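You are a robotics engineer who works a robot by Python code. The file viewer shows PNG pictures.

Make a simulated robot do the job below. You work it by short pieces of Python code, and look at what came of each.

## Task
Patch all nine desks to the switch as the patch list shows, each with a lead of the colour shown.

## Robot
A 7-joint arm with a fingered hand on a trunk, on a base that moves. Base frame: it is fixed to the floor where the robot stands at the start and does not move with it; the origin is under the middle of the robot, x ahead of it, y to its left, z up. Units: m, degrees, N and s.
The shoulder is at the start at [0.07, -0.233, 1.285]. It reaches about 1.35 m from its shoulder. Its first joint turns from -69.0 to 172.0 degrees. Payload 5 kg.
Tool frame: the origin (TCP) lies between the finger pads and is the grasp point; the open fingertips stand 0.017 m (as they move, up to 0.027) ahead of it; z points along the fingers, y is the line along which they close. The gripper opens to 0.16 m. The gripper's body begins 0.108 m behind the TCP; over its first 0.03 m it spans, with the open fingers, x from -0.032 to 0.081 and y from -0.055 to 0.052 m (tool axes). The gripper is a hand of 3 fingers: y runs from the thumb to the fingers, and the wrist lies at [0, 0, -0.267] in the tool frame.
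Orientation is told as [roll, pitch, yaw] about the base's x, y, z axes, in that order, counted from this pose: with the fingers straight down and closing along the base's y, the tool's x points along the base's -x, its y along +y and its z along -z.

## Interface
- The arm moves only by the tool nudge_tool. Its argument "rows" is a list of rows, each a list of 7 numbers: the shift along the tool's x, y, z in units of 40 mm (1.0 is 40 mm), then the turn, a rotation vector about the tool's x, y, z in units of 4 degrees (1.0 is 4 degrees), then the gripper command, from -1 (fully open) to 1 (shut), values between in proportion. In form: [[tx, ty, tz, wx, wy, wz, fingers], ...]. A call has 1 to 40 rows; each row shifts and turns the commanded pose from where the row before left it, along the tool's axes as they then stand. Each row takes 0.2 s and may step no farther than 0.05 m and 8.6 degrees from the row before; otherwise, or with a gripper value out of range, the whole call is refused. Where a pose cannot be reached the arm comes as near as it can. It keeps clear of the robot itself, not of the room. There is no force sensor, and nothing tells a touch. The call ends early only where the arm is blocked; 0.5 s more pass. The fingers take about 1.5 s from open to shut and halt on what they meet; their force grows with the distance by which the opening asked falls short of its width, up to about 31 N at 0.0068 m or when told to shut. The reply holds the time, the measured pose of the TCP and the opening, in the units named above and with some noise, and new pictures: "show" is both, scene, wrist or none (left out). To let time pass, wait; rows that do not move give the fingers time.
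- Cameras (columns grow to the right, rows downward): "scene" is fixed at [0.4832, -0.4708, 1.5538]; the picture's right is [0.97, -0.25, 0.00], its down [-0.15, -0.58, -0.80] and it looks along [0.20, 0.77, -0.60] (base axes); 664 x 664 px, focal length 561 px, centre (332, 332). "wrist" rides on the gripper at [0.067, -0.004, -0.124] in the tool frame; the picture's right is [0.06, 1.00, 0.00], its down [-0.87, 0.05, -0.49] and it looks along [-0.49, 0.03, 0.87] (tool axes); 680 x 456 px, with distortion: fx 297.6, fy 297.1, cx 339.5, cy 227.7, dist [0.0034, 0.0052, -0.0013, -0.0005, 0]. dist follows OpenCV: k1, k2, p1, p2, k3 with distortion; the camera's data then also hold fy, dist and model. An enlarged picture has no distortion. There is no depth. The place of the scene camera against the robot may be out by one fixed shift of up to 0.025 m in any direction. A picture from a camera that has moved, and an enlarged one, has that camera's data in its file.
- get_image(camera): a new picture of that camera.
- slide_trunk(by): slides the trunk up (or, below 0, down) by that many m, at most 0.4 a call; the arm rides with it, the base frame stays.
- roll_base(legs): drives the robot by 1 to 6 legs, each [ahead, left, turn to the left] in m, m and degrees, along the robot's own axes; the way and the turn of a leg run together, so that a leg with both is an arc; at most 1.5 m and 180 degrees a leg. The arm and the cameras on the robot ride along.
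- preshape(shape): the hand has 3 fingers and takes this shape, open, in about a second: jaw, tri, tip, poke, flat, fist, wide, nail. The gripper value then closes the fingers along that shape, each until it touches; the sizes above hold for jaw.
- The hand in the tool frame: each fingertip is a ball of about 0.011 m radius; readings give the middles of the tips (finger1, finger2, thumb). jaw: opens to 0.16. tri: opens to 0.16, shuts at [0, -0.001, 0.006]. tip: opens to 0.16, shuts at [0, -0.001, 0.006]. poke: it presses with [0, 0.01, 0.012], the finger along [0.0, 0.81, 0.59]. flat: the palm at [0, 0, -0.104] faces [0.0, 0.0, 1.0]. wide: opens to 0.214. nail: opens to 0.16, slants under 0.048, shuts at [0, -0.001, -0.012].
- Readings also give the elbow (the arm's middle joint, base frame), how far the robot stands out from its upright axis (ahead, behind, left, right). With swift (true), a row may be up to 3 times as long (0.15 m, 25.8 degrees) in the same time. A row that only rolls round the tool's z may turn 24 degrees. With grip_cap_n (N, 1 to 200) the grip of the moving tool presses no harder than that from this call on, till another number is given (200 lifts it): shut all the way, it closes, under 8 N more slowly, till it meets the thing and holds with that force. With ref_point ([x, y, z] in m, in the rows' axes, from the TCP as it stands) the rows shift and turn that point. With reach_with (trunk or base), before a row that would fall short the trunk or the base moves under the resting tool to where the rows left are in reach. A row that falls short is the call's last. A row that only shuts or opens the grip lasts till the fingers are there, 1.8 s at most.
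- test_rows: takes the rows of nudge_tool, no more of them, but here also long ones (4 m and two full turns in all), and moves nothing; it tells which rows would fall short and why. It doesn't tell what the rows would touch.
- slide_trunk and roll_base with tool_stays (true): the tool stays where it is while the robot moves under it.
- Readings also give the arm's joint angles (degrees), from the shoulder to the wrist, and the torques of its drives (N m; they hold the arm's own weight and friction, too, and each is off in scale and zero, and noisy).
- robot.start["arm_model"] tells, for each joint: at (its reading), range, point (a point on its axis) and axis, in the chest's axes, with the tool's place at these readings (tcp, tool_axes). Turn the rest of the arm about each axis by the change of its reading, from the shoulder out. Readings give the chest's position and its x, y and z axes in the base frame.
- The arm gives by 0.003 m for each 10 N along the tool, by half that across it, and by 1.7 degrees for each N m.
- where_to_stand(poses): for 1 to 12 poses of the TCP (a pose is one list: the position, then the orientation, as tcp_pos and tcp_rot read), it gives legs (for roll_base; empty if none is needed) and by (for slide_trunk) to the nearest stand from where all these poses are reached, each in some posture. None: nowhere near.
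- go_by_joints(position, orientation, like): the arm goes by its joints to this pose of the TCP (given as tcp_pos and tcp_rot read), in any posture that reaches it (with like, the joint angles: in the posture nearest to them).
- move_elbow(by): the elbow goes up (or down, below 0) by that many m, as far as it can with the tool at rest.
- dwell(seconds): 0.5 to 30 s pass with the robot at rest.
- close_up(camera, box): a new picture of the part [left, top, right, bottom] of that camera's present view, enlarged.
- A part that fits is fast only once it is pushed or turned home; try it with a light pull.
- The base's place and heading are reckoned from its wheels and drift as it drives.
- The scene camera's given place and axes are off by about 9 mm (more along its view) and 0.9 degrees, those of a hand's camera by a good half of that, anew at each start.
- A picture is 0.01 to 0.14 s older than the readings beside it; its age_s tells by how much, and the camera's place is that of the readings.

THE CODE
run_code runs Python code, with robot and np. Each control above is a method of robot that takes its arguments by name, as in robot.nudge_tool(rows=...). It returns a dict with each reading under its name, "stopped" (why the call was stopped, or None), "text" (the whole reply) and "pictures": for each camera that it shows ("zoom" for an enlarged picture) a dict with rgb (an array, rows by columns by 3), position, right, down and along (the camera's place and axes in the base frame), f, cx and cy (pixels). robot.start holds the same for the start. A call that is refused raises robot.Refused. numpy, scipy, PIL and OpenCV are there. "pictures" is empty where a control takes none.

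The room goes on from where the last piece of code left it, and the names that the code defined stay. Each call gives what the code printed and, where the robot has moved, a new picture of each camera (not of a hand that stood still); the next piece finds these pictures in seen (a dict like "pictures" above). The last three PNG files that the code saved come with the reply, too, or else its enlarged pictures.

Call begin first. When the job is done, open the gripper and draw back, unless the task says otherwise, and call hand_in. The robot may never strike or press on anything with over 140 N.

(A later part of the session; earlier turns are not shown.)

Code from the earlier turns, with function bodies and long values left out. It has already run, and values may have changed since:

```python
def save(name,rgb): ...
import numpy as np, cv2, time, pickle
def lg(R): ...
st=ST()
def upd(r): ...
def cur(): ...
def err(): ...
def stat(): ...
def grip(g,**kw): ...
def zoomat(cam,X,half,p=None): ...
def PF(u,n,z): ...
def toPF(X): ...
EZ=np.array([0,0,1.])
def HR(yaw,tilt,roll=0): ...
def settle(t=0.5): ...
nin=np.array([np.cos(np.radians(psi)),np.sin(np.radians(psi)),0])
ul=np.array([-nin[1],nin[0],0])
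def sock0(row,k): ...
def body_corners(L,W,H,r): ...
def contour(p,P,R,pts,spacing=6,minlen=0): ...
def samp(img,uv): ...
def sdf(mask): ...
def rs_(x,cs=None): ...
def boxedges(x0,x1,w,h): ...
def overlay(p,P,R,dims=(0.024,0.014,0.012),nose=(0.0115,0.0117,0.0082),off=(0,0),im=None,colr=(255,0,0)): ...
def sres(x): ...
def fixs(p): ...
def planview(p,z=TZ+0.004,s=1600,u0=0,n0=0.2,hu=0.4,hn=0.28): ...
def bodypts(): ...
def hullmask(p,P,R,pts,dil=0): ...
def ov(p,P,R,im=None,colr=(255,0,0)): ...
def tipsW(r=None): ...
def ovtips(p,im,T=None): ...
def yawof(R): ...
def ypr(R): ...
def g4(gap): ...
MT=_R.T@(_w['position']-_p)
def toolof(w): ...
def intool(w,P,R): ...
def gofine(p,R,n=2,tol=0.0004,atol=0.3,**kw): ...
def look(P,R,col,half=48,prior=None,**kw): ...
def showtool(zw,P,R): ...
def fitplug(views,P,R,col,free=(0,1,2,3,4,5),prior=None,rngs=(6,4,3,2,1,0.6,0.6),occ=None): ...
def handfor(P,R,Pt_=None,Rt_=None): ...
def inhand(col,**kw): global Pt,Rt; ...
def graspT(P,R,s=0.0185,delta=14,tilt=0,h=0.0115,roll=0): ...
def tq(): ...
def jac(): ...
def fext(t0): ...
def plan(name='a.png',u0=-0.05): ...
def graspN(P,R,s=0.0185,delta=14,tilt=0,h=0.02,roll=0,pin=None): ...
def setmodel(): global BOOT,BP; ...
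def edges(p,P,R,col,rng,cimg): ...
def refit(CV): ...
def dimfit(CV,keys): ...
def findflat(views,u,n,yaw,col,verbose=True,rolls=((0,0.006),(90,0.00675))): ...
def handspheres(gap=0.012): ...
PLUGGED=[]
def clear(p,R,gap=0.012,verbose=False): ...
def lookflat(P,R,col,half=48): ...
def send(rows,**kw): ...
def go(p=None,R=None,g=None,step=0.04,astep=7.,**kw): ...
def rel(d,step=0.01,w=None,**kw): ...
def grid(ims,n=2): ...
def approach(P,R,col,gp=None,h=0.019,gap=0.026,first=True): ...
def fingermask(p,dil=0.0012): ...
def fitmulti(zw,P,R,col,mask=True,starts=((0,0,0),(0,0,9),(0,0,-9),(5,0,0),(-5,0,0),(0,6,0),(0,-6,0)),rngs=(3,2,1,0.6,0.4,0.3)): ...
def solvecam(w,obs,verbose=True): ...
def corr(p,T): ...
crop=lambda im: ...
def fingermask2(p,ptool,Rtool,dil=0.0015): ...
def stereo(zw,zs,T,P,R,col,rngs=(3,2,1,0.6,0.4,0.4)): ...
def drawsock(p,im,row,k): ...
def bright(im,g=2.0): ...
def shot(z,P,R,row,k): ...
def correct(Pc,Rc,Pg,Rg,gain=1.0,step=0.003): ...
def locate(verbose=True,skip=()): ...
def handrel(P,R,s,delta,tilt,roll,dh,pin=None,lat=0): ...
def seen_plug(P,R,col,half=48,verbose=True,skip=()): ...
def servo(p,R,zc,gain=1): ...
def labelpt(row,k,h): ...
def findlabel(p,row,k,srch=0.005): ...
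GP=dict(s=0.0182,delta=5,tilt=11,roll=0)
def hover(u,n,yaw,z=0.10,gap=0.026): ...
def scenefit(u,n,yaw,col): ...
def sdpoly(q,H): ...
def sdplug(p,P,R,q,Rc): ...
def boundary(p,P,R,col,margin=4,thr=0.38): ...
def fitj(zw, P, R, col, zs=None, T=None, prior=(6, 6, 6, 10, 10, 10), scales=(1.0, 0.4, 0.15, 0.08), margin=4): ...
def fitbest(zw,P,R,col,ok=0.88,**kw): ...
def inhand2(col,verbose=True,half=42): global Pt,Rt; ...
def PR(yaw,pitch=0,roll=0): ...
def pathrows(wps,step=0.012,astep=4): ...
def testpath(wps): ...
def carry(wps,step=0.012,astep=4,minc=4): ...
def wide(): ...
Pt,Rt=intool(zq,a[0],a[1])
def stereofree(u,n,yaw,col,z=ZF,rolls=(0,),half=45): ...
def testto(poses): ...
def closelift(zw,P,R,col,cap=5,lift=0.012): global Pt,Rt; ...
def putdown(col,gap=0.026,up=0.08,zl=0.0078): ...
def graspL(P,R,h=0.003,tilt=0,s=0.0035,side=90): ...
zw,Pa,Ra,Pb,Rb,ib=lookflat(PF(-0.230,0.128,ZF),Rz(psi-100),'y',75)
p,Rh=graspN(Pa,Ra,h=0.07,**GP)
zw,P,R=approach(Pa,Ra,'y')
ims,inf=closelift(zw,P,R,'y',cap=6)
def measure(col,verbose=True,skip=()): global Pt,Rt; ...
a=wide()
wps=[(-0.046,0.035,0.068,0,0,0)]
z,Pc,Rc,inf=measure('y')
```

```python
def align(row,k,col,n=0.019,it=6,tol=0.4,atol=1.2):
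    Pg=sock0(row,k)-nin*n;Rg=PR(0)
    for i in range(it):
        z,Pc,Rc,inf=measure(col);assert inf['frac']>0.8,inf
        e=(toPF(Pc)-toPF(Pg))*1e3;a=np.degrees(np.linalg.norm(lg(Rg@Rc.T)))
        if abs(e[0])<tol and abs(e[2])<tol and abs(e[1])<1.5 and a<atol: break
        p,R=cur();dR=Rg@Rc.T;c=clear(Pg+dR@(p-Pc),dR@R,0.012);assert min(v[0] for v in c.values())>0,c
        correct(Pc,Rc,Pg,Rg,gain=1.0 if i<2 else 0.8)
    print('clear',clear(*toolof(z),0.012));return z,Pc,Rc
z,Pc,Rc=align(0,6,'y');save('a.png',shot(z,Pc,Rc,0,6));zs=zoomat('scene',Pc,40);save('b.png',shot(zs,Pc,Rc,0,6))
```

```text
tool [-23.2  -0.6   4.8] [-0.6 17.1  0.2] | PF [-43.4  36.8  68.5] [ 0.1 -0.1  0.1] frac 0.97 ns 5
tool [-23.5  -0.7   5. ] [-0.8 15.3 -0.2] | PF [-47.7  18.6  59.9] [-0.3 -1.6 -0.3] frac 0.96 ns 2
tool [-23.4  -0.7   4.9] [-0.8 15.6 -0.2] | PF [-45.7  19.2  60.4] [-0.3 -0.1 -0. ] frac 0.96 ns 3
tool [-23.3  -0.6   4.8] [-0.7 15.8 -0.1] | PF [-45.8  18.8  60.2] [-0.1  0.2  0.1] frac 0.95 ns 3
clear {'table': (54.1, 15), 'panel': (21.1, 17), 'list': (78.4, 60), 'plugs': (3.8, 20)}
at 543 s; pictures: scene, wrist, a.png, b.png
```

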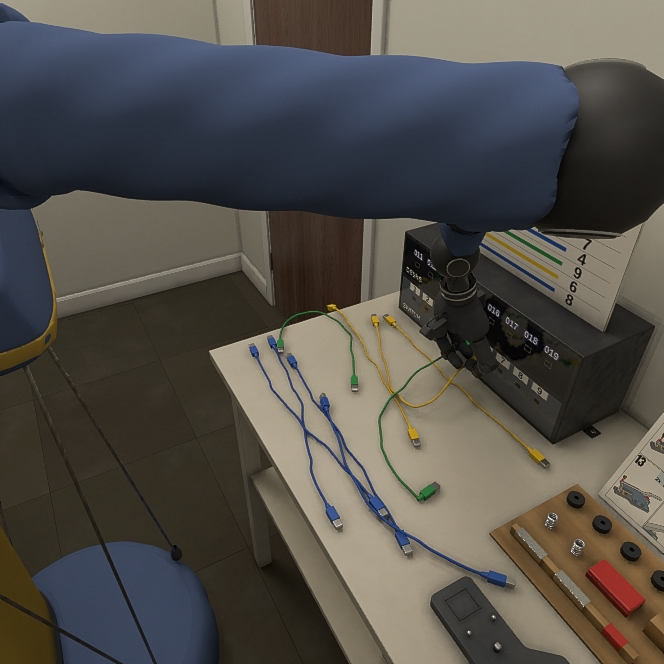

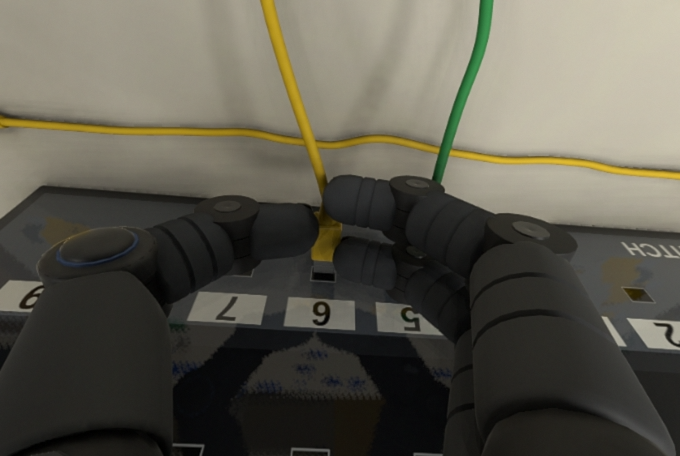

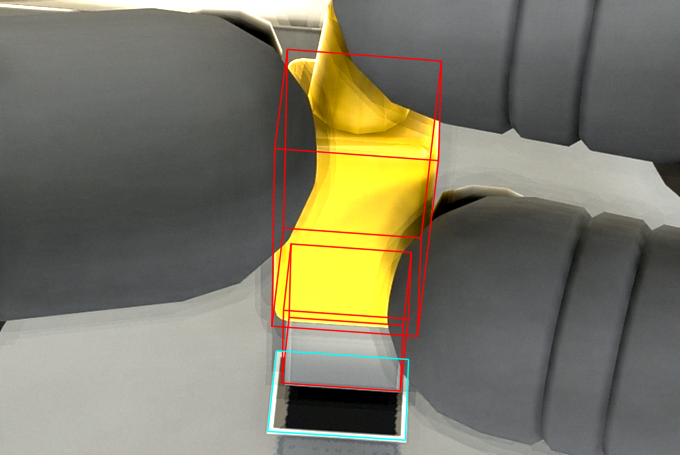

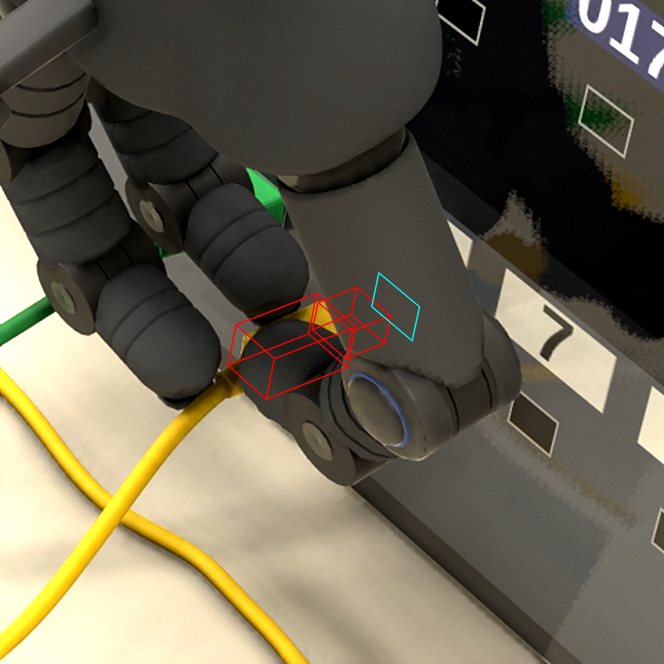

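```python
def pushin(row,k,col,nmax=6,d=0.003,stopn=5.5):
    P0=Pt.copy();R0_=Rt.copy();t0=tq();ims=[]
    for i in range(nmax):
        rel(nin*d,step=0.003);settle();z,Pc,Rc,inf=measure(col,skip=[(row,k)]);ims.append(shot(z,Pc,Rc,row,k))
        ax=R0_[:,0];slip=-(Pt-P0)@ax*1e3;rot=np.degrees(np.linalg.norm(lg(Rt@R0_.T)));F=fext(t0)
        print('   slip %.1f rot %.1f F'%(slip,rot),np.array([F[:3]@ul,-F[:3]@nin,F[2]]).round(1))
        if slip>1.5 or rot>6 or toPF(Pc)[1]*1e3<stopn or inf['frac']<0.75: break
    return z,Pc,Rc,ims
z,Pc,Rc,ims=pushin(0,6,'y');save('a.png',grid(ims[-4:]))
```

```text
tool [-22.3  -0.5   3.6] [-0.  17.6  0.7] | PF [-46.4  17.   61.3] [0.4 2.1 0.7] frac 0.96 ns 2
   slip 1.3 rot 2.0 F [-0.6  0.7  0.8]
tool [-22.6  -0.6   3. ] [-0.3 15.5 -0.2] | PF [-46.2  14.5  61.5] [ 0.3  0.  -0. ] frac 0.99 ns 2
   slip 1.2 rot 0.5 F [-0.   0.6 -0.5]
tool [-22.4  -0.5   3.1] [-0.2 15.9  0.1] | PF [-46.1  12.7  61.6] [0.3 0.3 0.2] frac 0.99 ns 2
   slip 1.3 rot 0.5 F [-0.5  4.1 -0.2]
tool [-22.2  -0.6   2.8] [-0.3 14.8  0.1] | PF [-45.8  10.   61.3] [ 0.2 -0.8  0.2] frac 0.99 ns 2
   slip 1.6 rot 1.1 F [-0.3  4.3 -0.3]
at 548 s; pictures: scene, wrist, a.png
```

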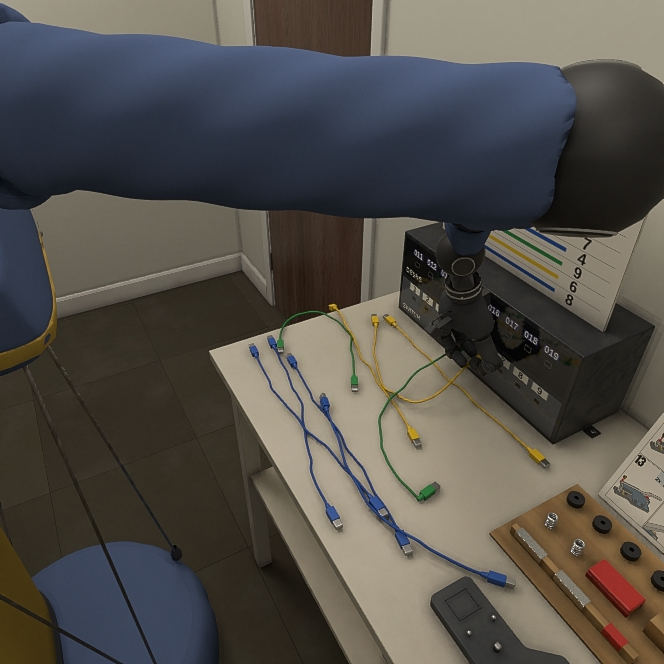

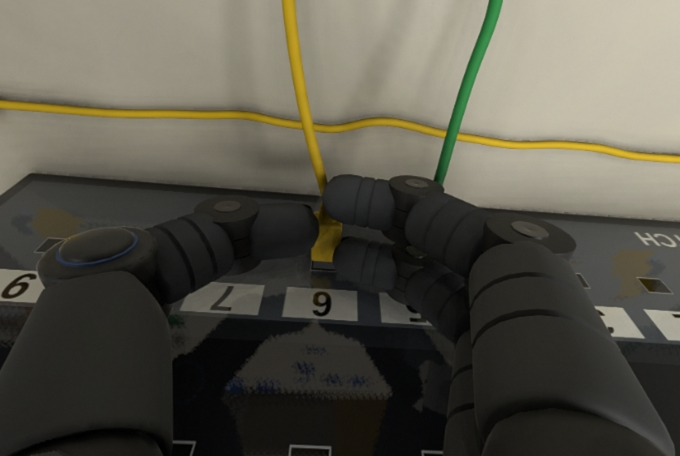

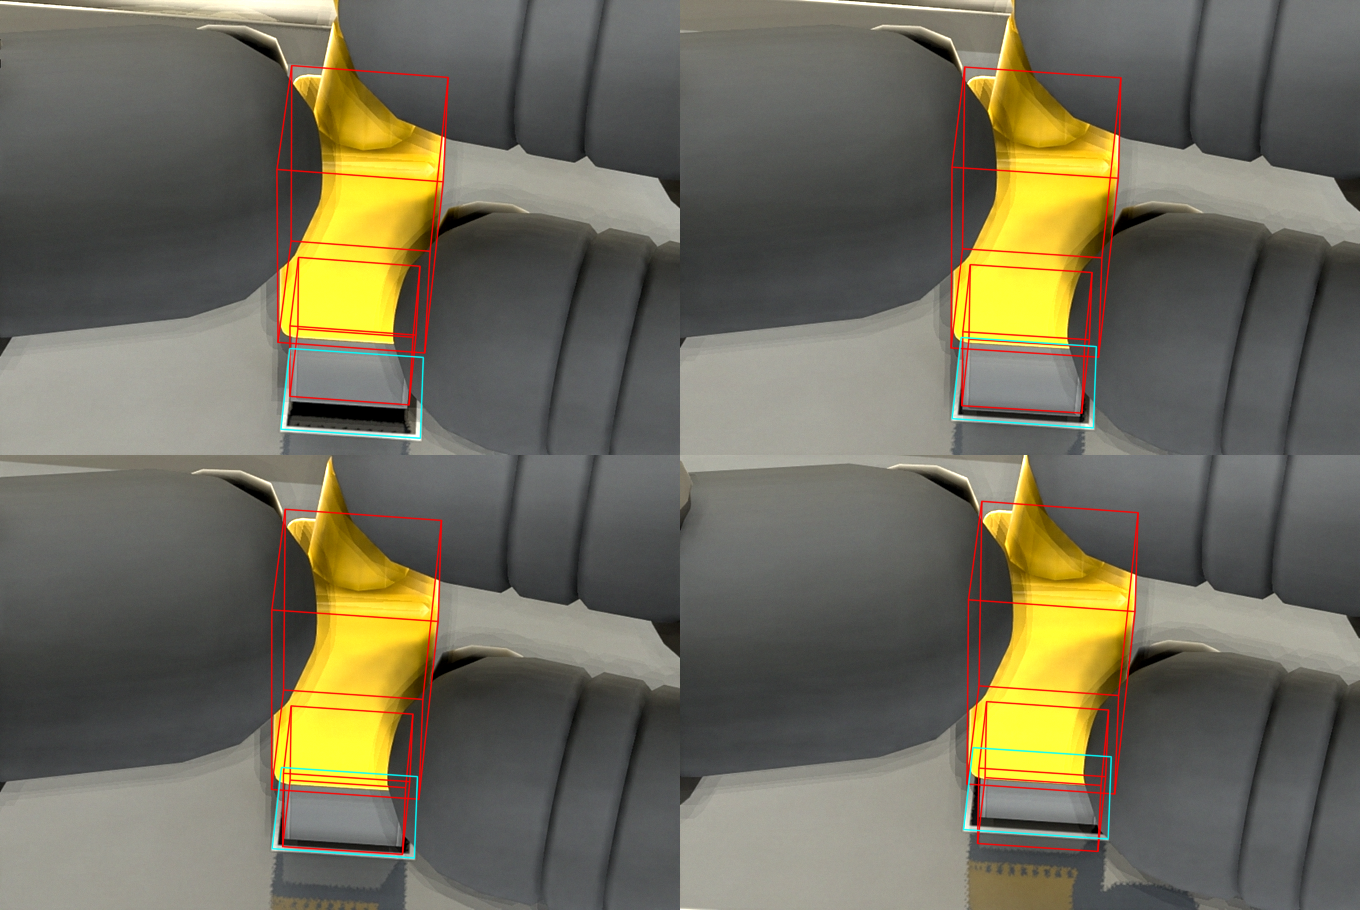

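```python
def slipof(P0,R0_):
    ray=P0-MT;ray/=np.linalg.norm(ray);ax=R0_[:,0];axp=ax-ray*(ax@ray);return -((Pt-P0)@axp)/(axp@axp)*1e3
def pushin(row,k,col,nmax=6,d=0.003,stopn=5.5,maxslip=1.5):
    P0=Pt.copy();R0_=Rt.copy();t0=tq();ims=[]
    for i in range(nmax):
        rel(nin*d,step=0.003);settle();z,Pc,Rc,inf=measure(col,skip=[(row,k)]);ims.append(shot(z,Pc,Rc,row,k))
        slip=slipof(P0,R0_);rot=np.degrees(np.linalg.norm(lg(Rt@R0_.T)));F=fext(t0)
        print('   slip %.1f rot %.1f F'%(slip,rot),np.array([F[:3]@ul,-F[:3]@nin,F[2]]).round(1))
        if slip>maxslip or rot>6 or toPF(Pc)[1]*1e3<stopn or inf['frac']<0.75: break
    return z,Pc,Rc,ims
z,Pc,Rc,ims=pushin(0,6,'y',nmax=4,d=0.0025,stopn=1.5);save('a.png',grid(ims[-4:]))
```

```text
tool [-22.1  -0.6   2.9] [-0.4 15.   0. ] | PF [-45.8   9.1  61.5] [ 0.2 -0.6  0.2] frac 0.99 ns 2
   slip 0.2 rot 0.2 F [-0.   2.4 -1.1]
tool [-22.   -1.    2.8] [-0.9 15.6  0.1] | PF [-45.7   8.   61.9] [-0.3  0.1  0.3] frac 0.99 ns 1
   slip 0.3 rot 1.0 F [-0.1  3.8 -1.2]
tool [-21.9  -1.1   2.9] [-0.9 15.9 -0.1] | PF [-45.7   7.8  62.1] [-0.3  0.5  0.2] frac 1.0 ns 1
   slip 0.5 rot 1.2 F [-0.1  8.8 -1. ]
tool [-21.7  -1.1   2.6] [-0.8 16.5  0.1] | PF [-45.7   7.3  62.2] [-0.2  1.2  0.2] frac 0.99 ns 1
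   slip 0.5 rot 1.8 F [-0.9 15.7  1.3]
at 551 s; pictures: scene, wrist, a.png
```

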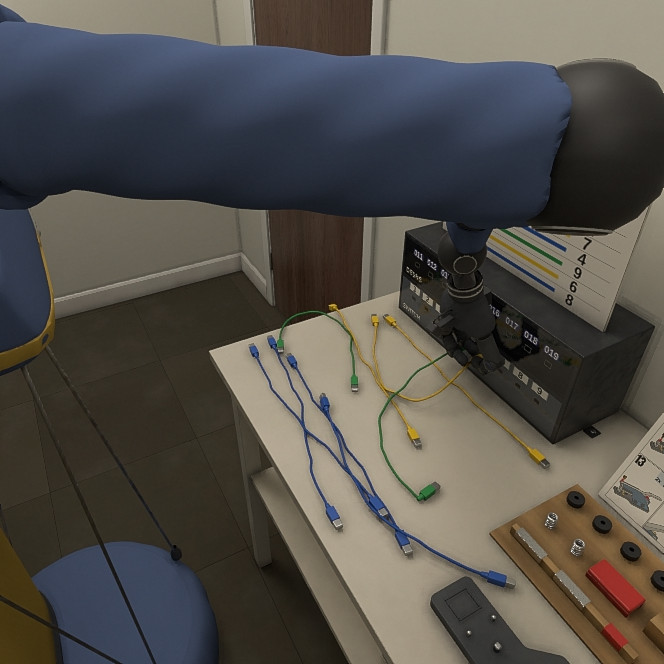

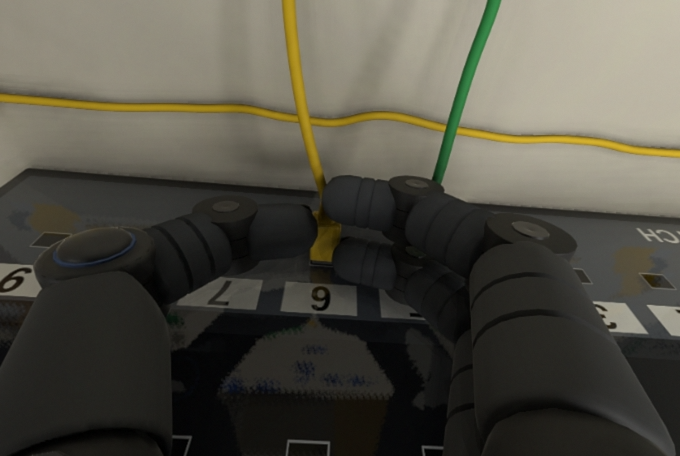

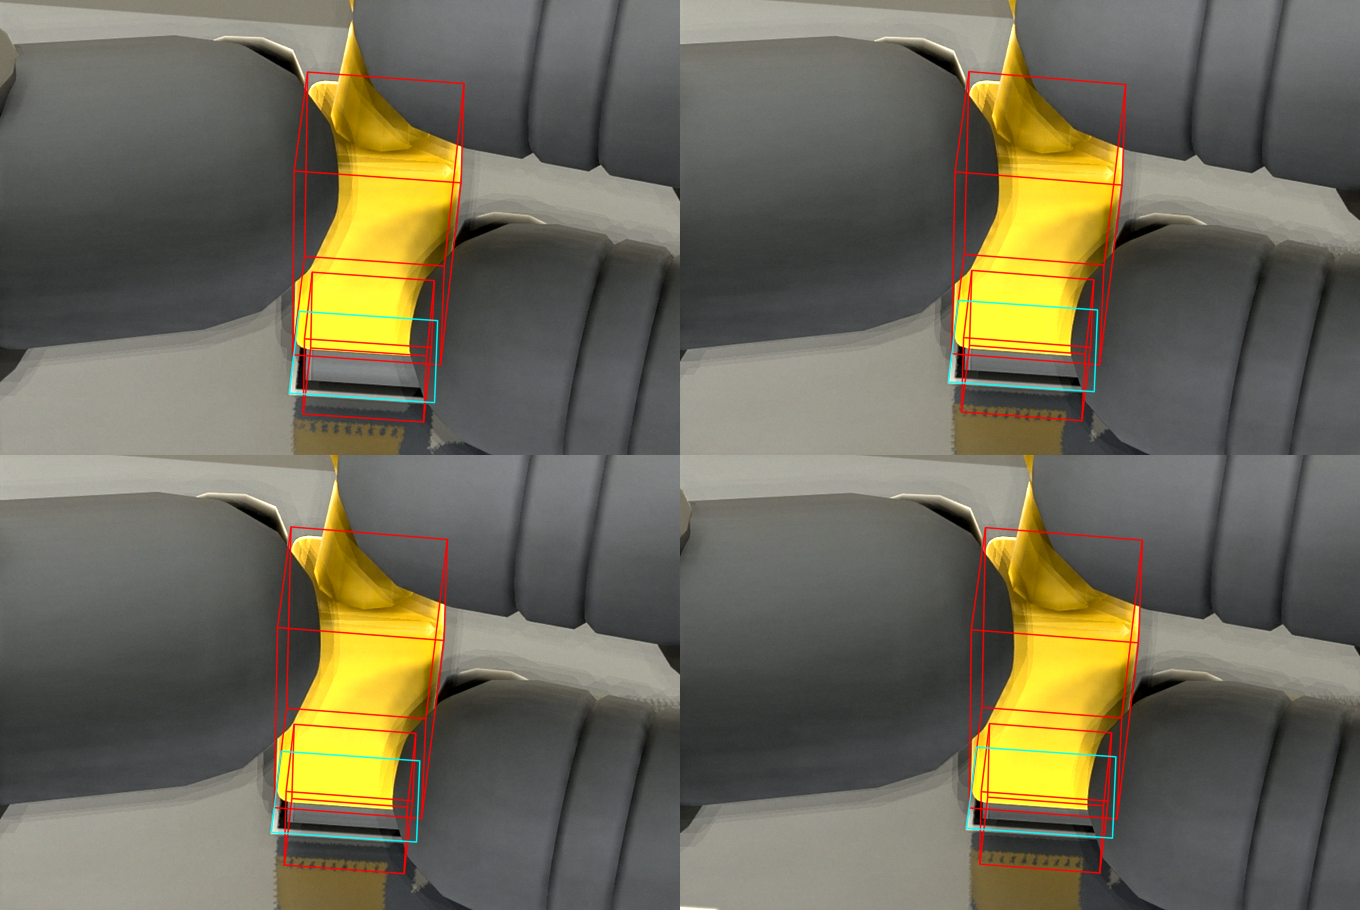

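```python
zs=zoomat('scene',Pc,45);zw=zoomat('wrist',sock0(0,5)-nin*0.02,110)
save('a.png',bright(zs['rgb']));save('b.png',bright(zw['rgb']));print(clear(*toolof(z),0.012),st.r['fingertips'],tq());stat()
```

```text
{'table': (54.5, 16), 'panel': (7.4, 17), 'list': (64.0, 60), 'plugs': (1.8, 20)} [[0.0153, 0.0073, -0.0125], [-0.0149, 0.0129, -0.0102], [-0.0001, -0.0157, -0.0148]] [88.48 -1.28 21.02 -7.95  6.83 -4.07 -0.04]
t 551.3 pos [0.9344, 0.254, 0.8577] rot [-0.1, -15.2, 15.6] gap 0.003 err [-8.3 -2.4  0.1] [-0.07 -0.03 -0.39] q [89.5, 35.2, -117.9, 96.6, -54.2, -16.8, 58.0] chest [0.0865, 0.2456, 1.4341]
at 551 s; pictures: a.png, b.png
```

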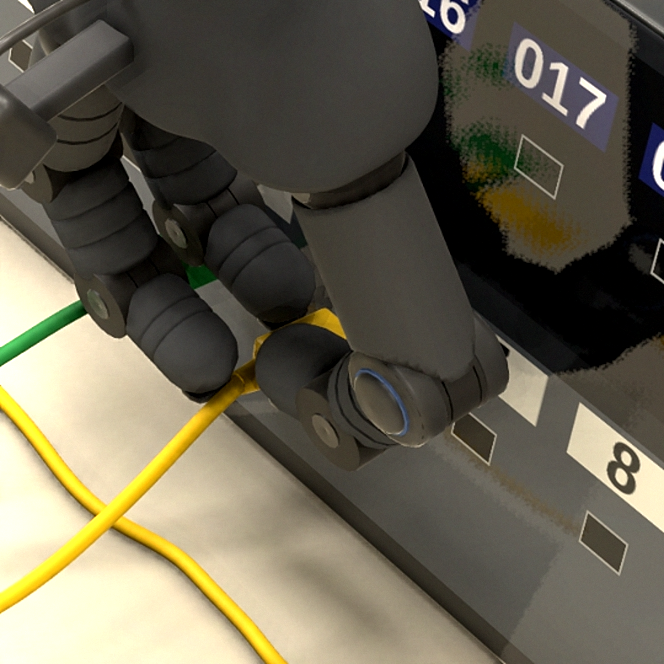

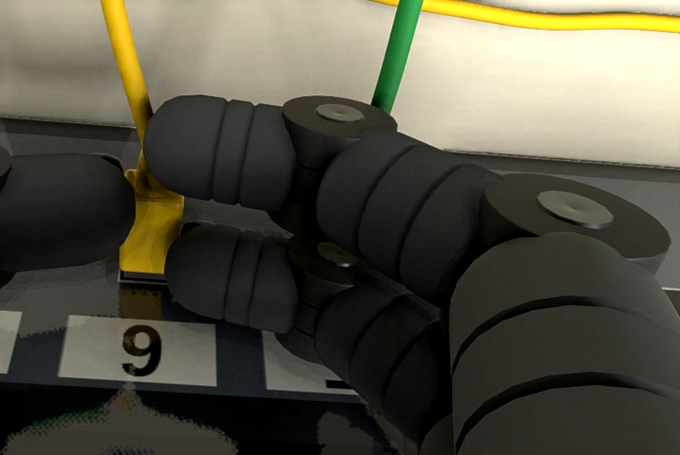

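```python
z,Pc,Rc,ims=pushin(0,6,'y',nmax=2,d=0.002,stopn=3);save('a.png',grid(ims[-4:]));stat();print(st.r['fingertips'])
```

```text
tool [-21.5  -1.    2.5] [-0.4 17.2  0.6] | PF [-45.7   4.4  62.8] [0.1 1.9 0.6] frac 0.99 ns 1
   slip 0.2 rot 0.9 F [ 2.1 -3.7 -2. ]
tool [-21.6  -0.9   2.4] [-0.4 16.9  0.5] | PF [-45.8   4.3  62.7] [0.2 1.6 0.5] frac 1.0 ns 1
   slip 0.0 rot 0.6 F [ 3.4  1.1 -3.4]
t 553.3 pos [0.9377, 0.2564, 0.8577] rot [-0.1, -15.2, 15.7] gap 0.0031 err [-8.8 -1.   0.1] [-0.07 -0.03 -0.29] q [89.2, 34.8, -118.2, 95.7, -53.6, -16.6, 57.4] chest [0.0876, 0.2455, 1.4379]
[[0.0153, 0.0073, -0.0125], [-0.0149, 0.0129, -0.0102], [-0.0001, -0.0157, -0.0148]]
at 553 s; pictures: scene, wrist, a.png
```

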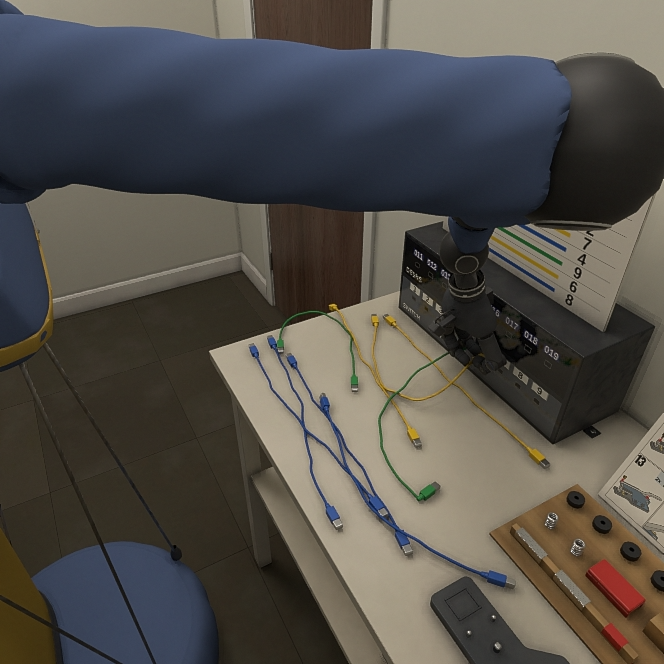

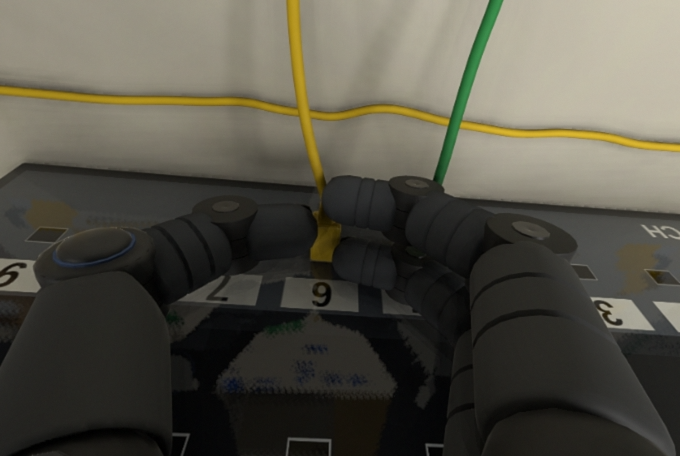

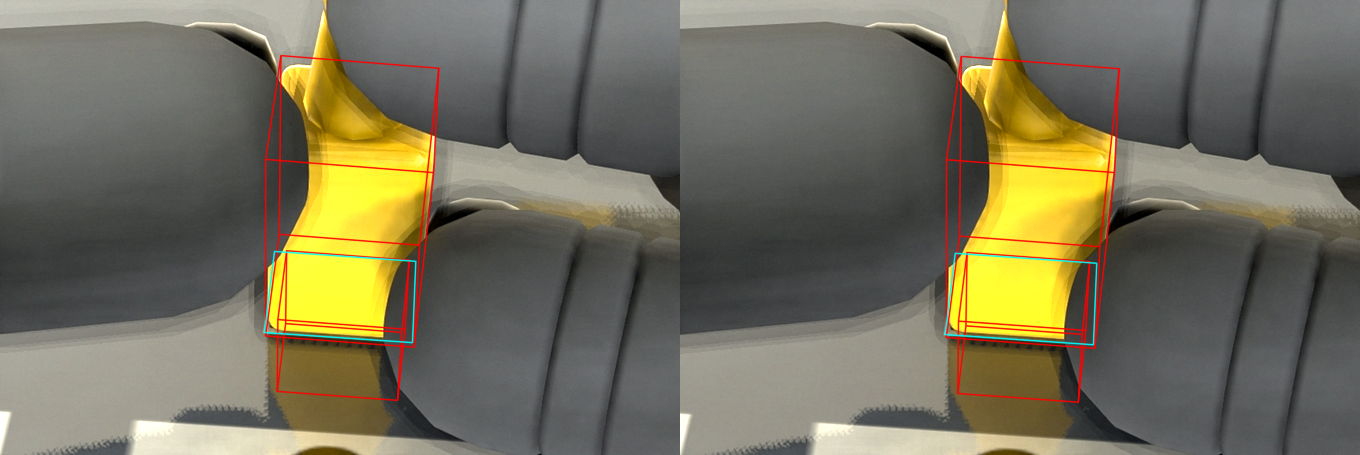

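```python
def rayfix(z,Pc,row,k):
    r=Pc-z['position'];t=(sock0(row,k)[2]-z['position'][2])/r[2];return toPF(z['position']+t*r)*1e3
t0=tq()
for d in(0.005,0.004,0.002):
    rel(-nin*d,step=0.003);settle();z,Pc,Rc,inf=measure('y',skip=[(0,6)]);F=fext(t0);print('   ray',rayfix(z,Pc,0,6).round(1),'err',(err()[0]@nin).round(1),'F',(-F[:3]@nin).round(1))
rel(nin*0.001);grip(g4(0.022));settle();rel(EZ*0.02-nin*0.006,step=0.005);settle()
zc,zs,Ps,Rs,inf=seen_plug(sock0(0,6),PR(0),'y',skip=[(0,6)]);save('a.png',shot(zc,Ps,Rs,0,6));save('b.png',shot(zs,Ps,Rs,0,6))
```

```text
tool [-21.6  -0.9   2.6] [-0.3 17.2  0.6] | PF [-45.7   4.4  62.8] [0.2 1.8 0.7] frac 0.99 ns 1
   ray [-45.8   1.1  60. ] err -3.9 F -9.9
tool [-21.8  -0.8   2.9] [-0.4 17.1  0.5] | PF [-45.7   4.7  62.8] [0.1 1.6 0.6] frac 0.99 ns 1
   ray [-45.8   1.3  60. ] err -0.3 F -20.6
tool [-22.6  -0.6   3.5] [-0.3 17.2  0.2] | PF [-45.7   4.8  62.9] [0.2 1.4 0.4] frac 0.99 ns 1
   ray [-45.7   1.3  60. ] err 2.0 F -23.1
plug [-46.    0.8  61. ] [-0.2 -5.5  0.2] {'n': [105, 20], 'inl': 91, 'med': 0.075} ns 3 tool [-26.7  -1.3  25.8] [-0.9  9.9 -0.2]
at 561 s; pictures: scene, wrist, a.png, b.png
```

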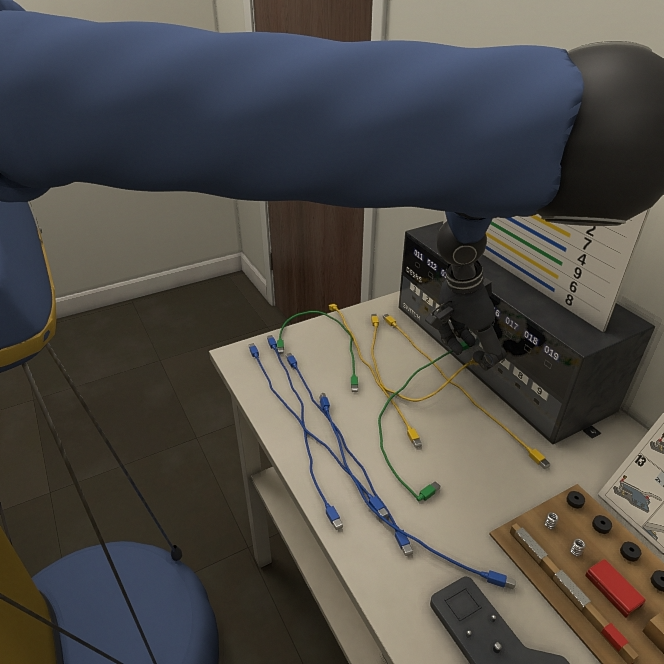

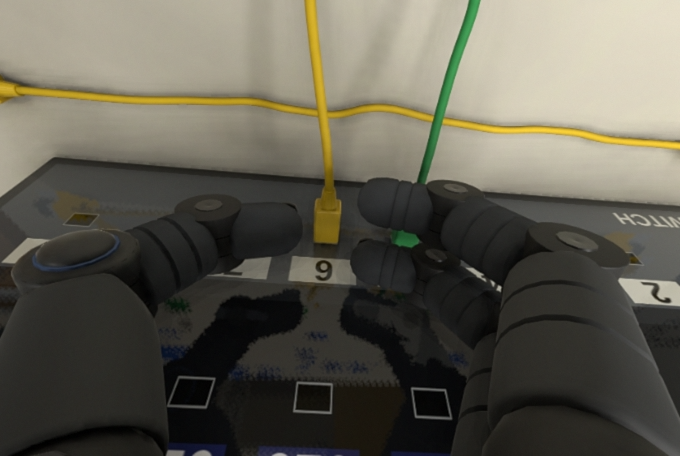

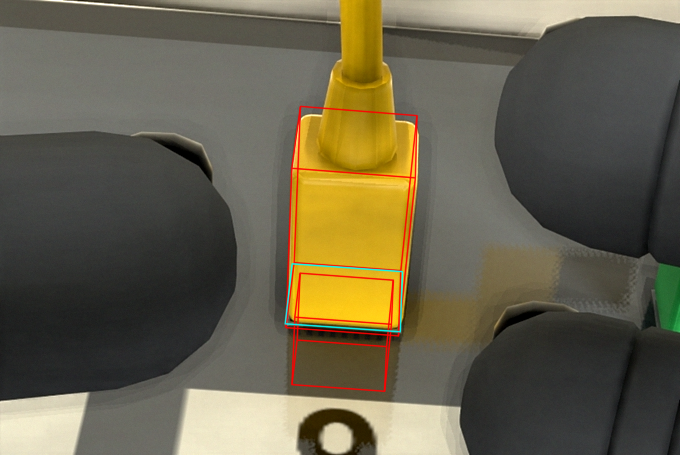

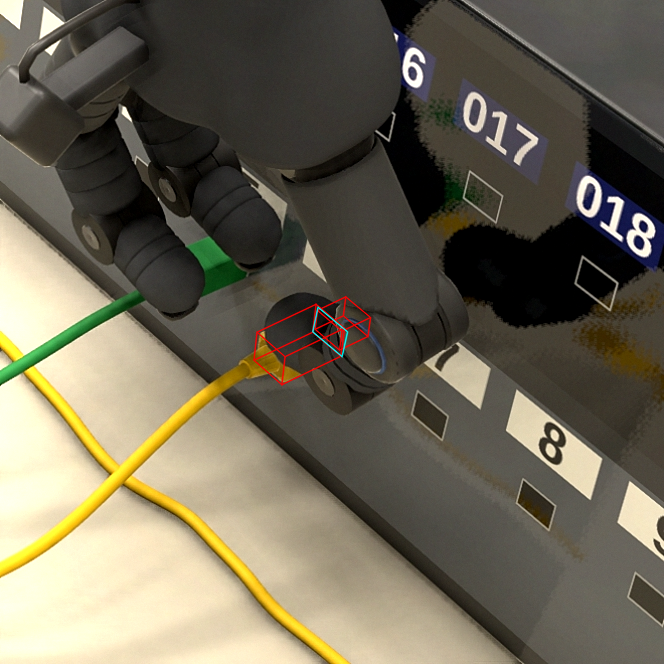

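```python
PLUGGED.append((0,6))
rel(EZ*0.04-nin*0.01,step=0.01);go(PF(-0.023,0.055,0.125),HR(0,10),g=g4(0.06),step=0.015);settle()
zw=zoomat('wrist',PF(-0.023,0.012,0.06),95);T=locate(verbose=False);zc=corr(zw,T)
for k,c in((5,'g'),(6,'y')):
    P,R,inf=fitplug([zc],sock0(0,k),PR(0),c,free=(0,1),occ=[fingermask(zw)]);print(k,(toPF(P)*1e3).round(2),inf)
save('a.png',bright(zw['rgb']))
go(PF(-0.2,0.14,0.2),HR(-40,5),step=0.03);upd(robot.move_elbow(by=0.08));settle()
save('b.png',zoomat('scene',PF(-0.023,0.012,0.06),35)['rgb']);plan('c.png',0);stat()
```

```text
5 [-0.08  0.11 60.  ] {'n': [69], 'inl': 55, 'med': 0.099}
6 [-45.56   0.36  60.  ] {'n': [70], 'inl': 41, 'med': 0.099}
t 567.4 pos [0.8669, 0.0778, 1.0004] rot [0.0, -5.2, -24.8] gap 0.0599 err [1.  0.7 0.5] [-0.08 -0.18  0.12] q [113.1, 47.2, -132.4, 111.5, -62.3, 0.2, 98.9] chest [0.0905, 0.2453, 1.428]
at 567 s; pictures: scene, wrist, a.png, b.png, c.png
```

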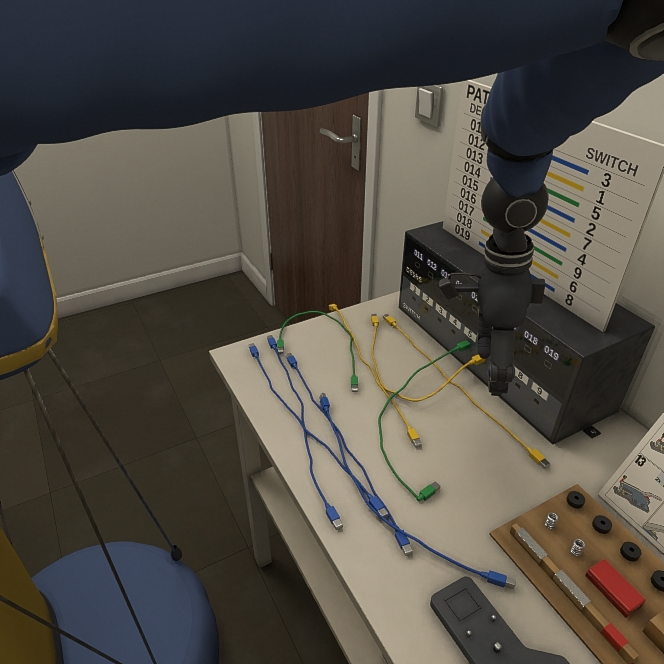

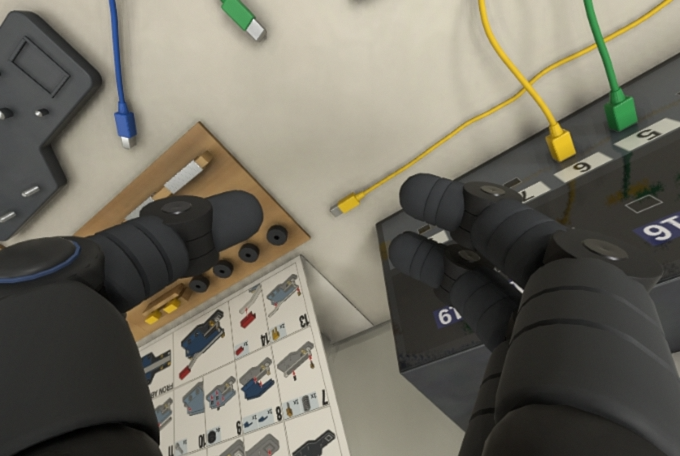

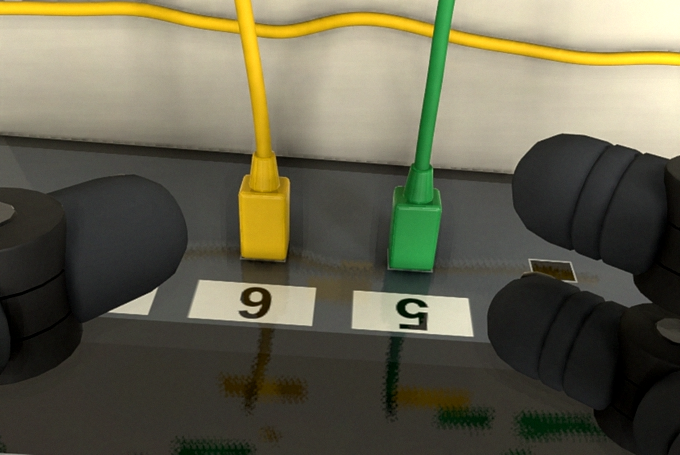

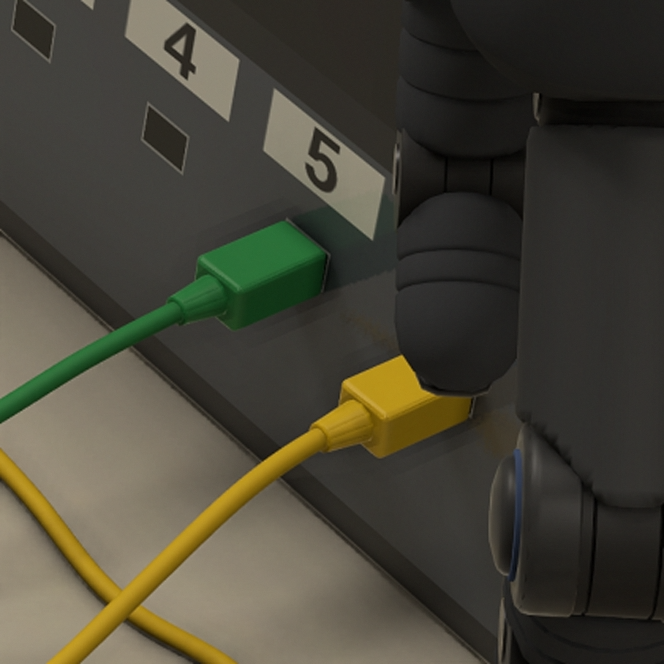

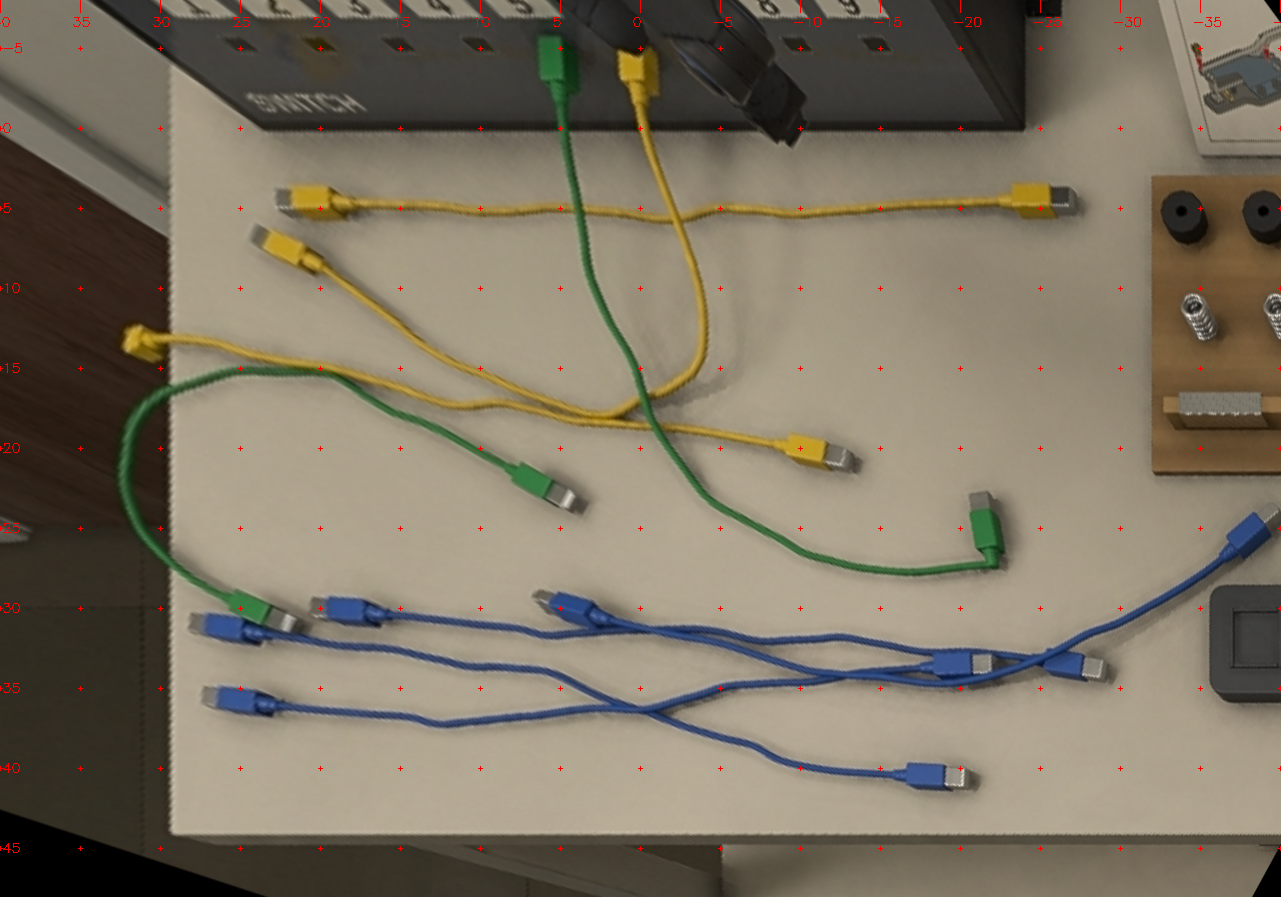

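```python
go(PF(-0.214,0.14,0.13),HR(-90,0,0),g=-1);settle(1.0);print(st.r['fingertips']);stat()
tips=np.array(st.r['fingertips'])
for ro in(7,-7):
    Rh=HR(-90,0,ro);print(ro,[(Rh@t)[2].round(4) for t in tips],[((Rh@t)@-nin).round(4) for t in tips],[((Rh@t)@ul).round(4) for t in tips])
save('a.png',zoomat('scene',cur()[0],120)['rgb'])
```

```text
[[0.014, 0.09, 0.0062], [-0.0149, 0.0905, 0.006], [0.0001, -0.0918, 0.0049]]
t 570.5 pos [0.8694, 0.0638, 0.9297] rot [-0.1, -0.1, -75.1] gap 0.1588 err [-0.1  0.2 -0.2] [-0.12  0.07 -0.18] q [99.8, 51.1, -121.5, 105.0, -65.5, -0.3, 141.5] chest [0.0899, 0.2442, 1.4278]
7 [np.float64(0.0048), np.float64(0.0051), np.float64(-0.0161)] [np.float64(-0.0901), np.float64(-0.0906), np.float64(0.0905)] [np.float64(0.014), np.float64(-0.0149), np.float64(0.0001)]
-7 [np.float64(-0.0171), np.float64(-0.017), np.float64(0.0063)] [np.float64(-0.0886), np.float64(-0.0891), np.float64(0.0917)] [np.float64(0.014), np.float64(-0.0149), np.float64(0.0001)]
at 571 s; pictures: scene, wrist, a.png
```

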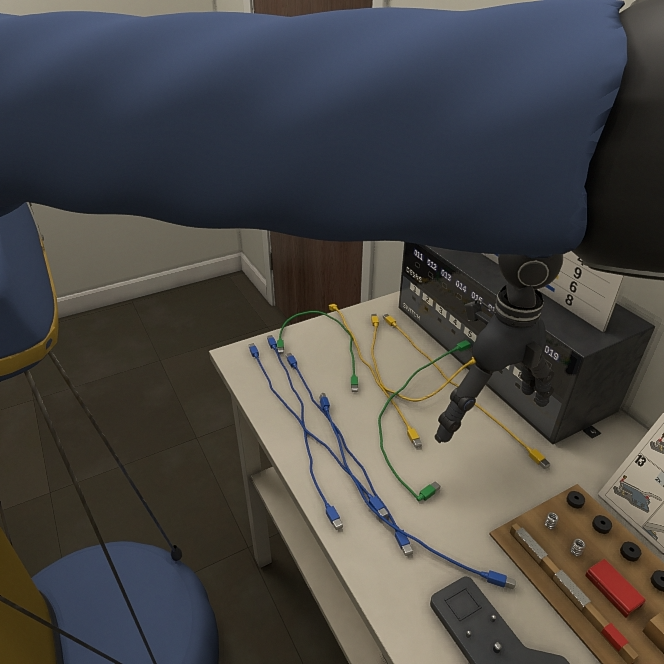

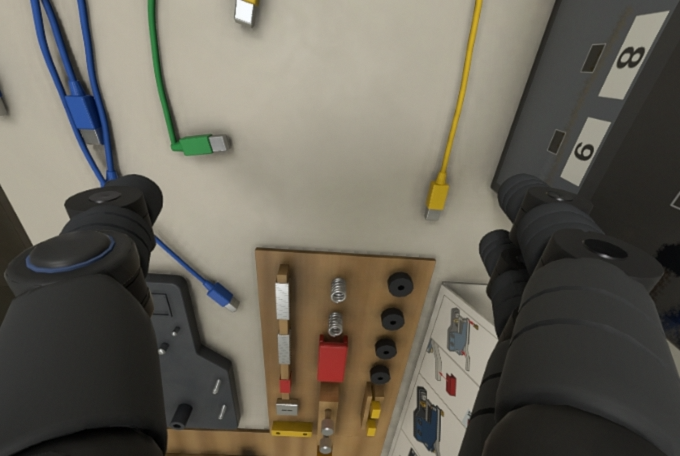

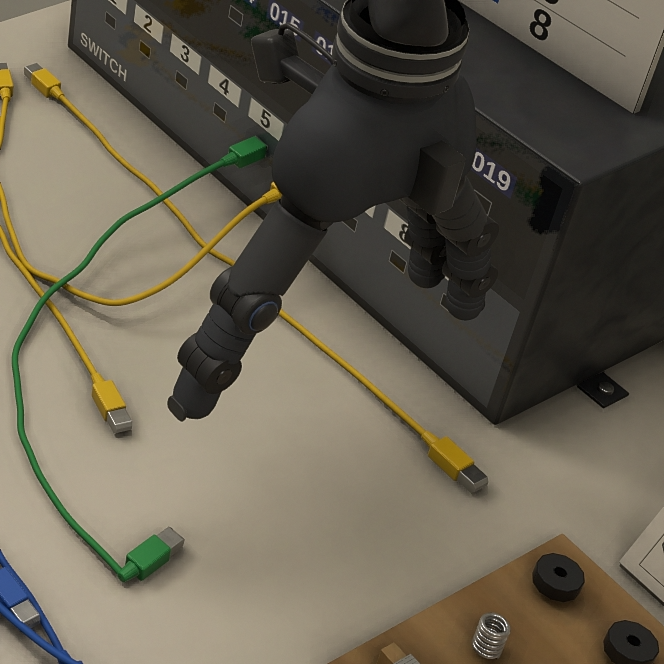

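```python
Rh=HR(-90,0,-7);f2=np.array([-0.015,0.0905,0.006])
def tipat(X,Rh,t=f2): return X-Rh@t
go(tipat(PF(-0.242,0.035,0.10),Rh),Rh,step=0.02);go(tipat(PF(-0.242,0.024,0.035),Rh),Rh,step=0.012);settle();stat()
a=zoomat('scene',PF(-0.242,0.03,0.02),50)['rgb']
p,R=cur();print(toPF(p+R@f2))
go(tipat(PF(-0.242,0.024,0.0142),Rh),Rh,step=0.004);settle();p,R=cur();print(toPF(p+R@f2));stat()
save('a.png',grid([a,zoomat('scene',PF(-0.242,0.03,0.02),50)['rgb']]))
```

```text
t 573.8 pos [0.9022, 0.0575, 0.8525] rot [-6.7, -0.3, -74.7] gap 0.1588 err [ 3.3 -0.6  0.6] [-0.21 -0.37  0.22] q [91.0, 44.5, -121.7, 89.9, -64.2, 4.9, 134.2] chest [0.0909, 0.2444, 1.4473]
[-0.2432  0.0208  0.0362]
[-0.2418  0.0262  0.0157]
t 576.0 pos [0.8966, 0.0582, 0.8323] rot [-6.9, -0.3, -75.2] gap 0.1588 err [-2.3  0.1  1.2] [-0.26 -0.17 -0.28] q [89.1, 44.2, -121.4, 89.1, -63.1, 4.1, 134.4] chest [0.0908, 0.2444, 1.4473]
at 576 s; pictures: scene, wrist, a.png
```

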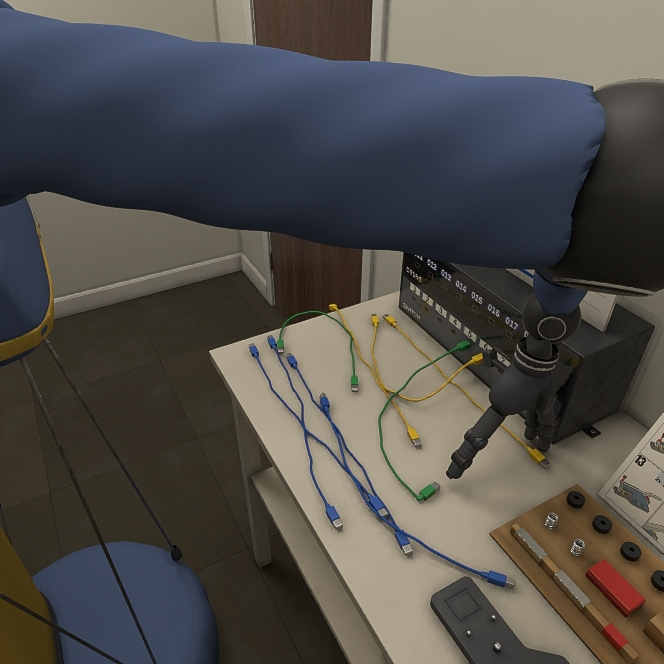

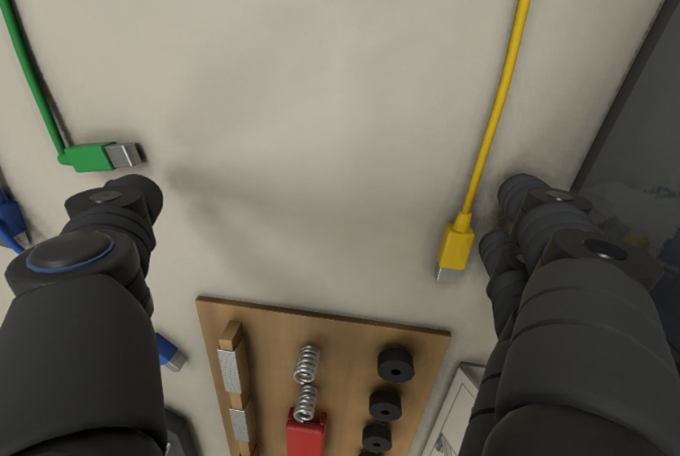

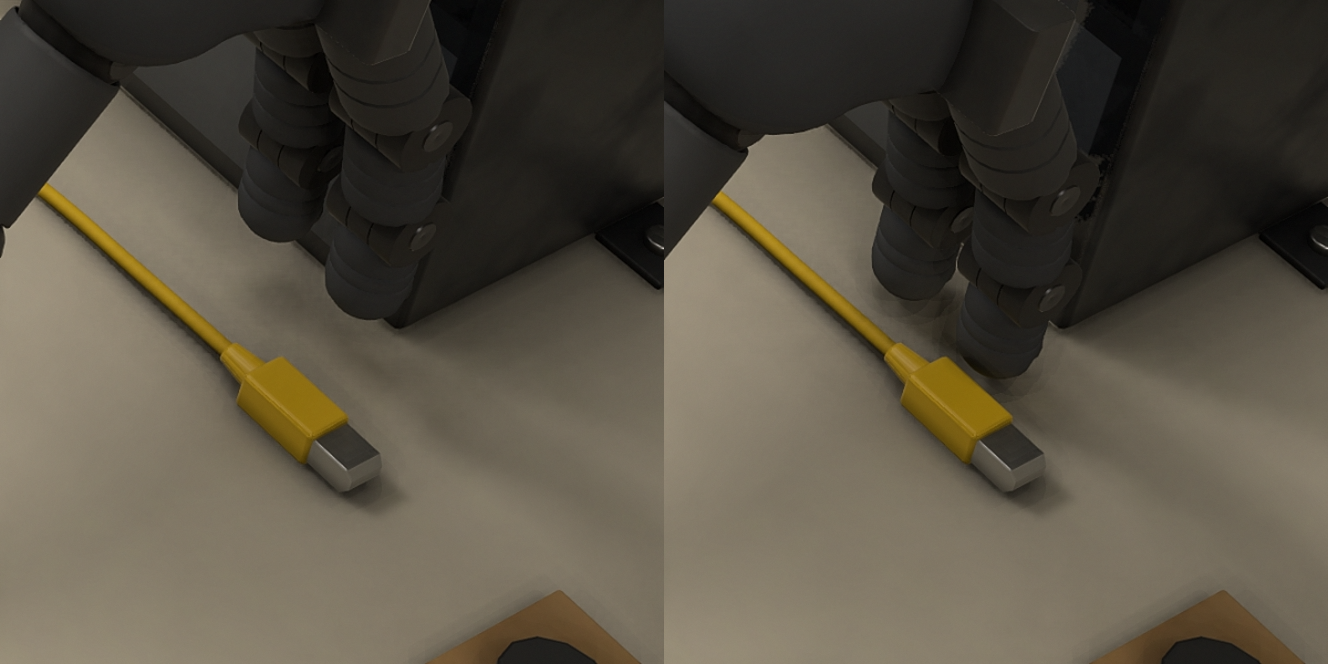

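```python
rel(-EZ*0.0015);rel(-nin*0.035+ul*0.002,step=0.004);settle();a=zoomat('scene',PF(-0.242,0.07,0.02),50)['rgb']
rel(-nin*0.04+ul*0.007,step=0.004);settle();b=zoomat('scene',PF(-0.242,0.10,0.02),50)['rgb'];save('a.png',grid([a,b]));stat()
```

```text
t 582.7 pos [0.8219, 0.0467, 0.8292] rot [-6.9, -0.3, -75.2] gap 0.1588 err [-2.2 -0.6 -0.4] [-0.26 -0.17 -0.28] q [88.9, 49.1, -121.5, 99.9, -62.9, -1.4, 139.1] chest [0.0901, 0.2451, 1.4476]
at 583 s; pictures: scene, wrist, a.png
```

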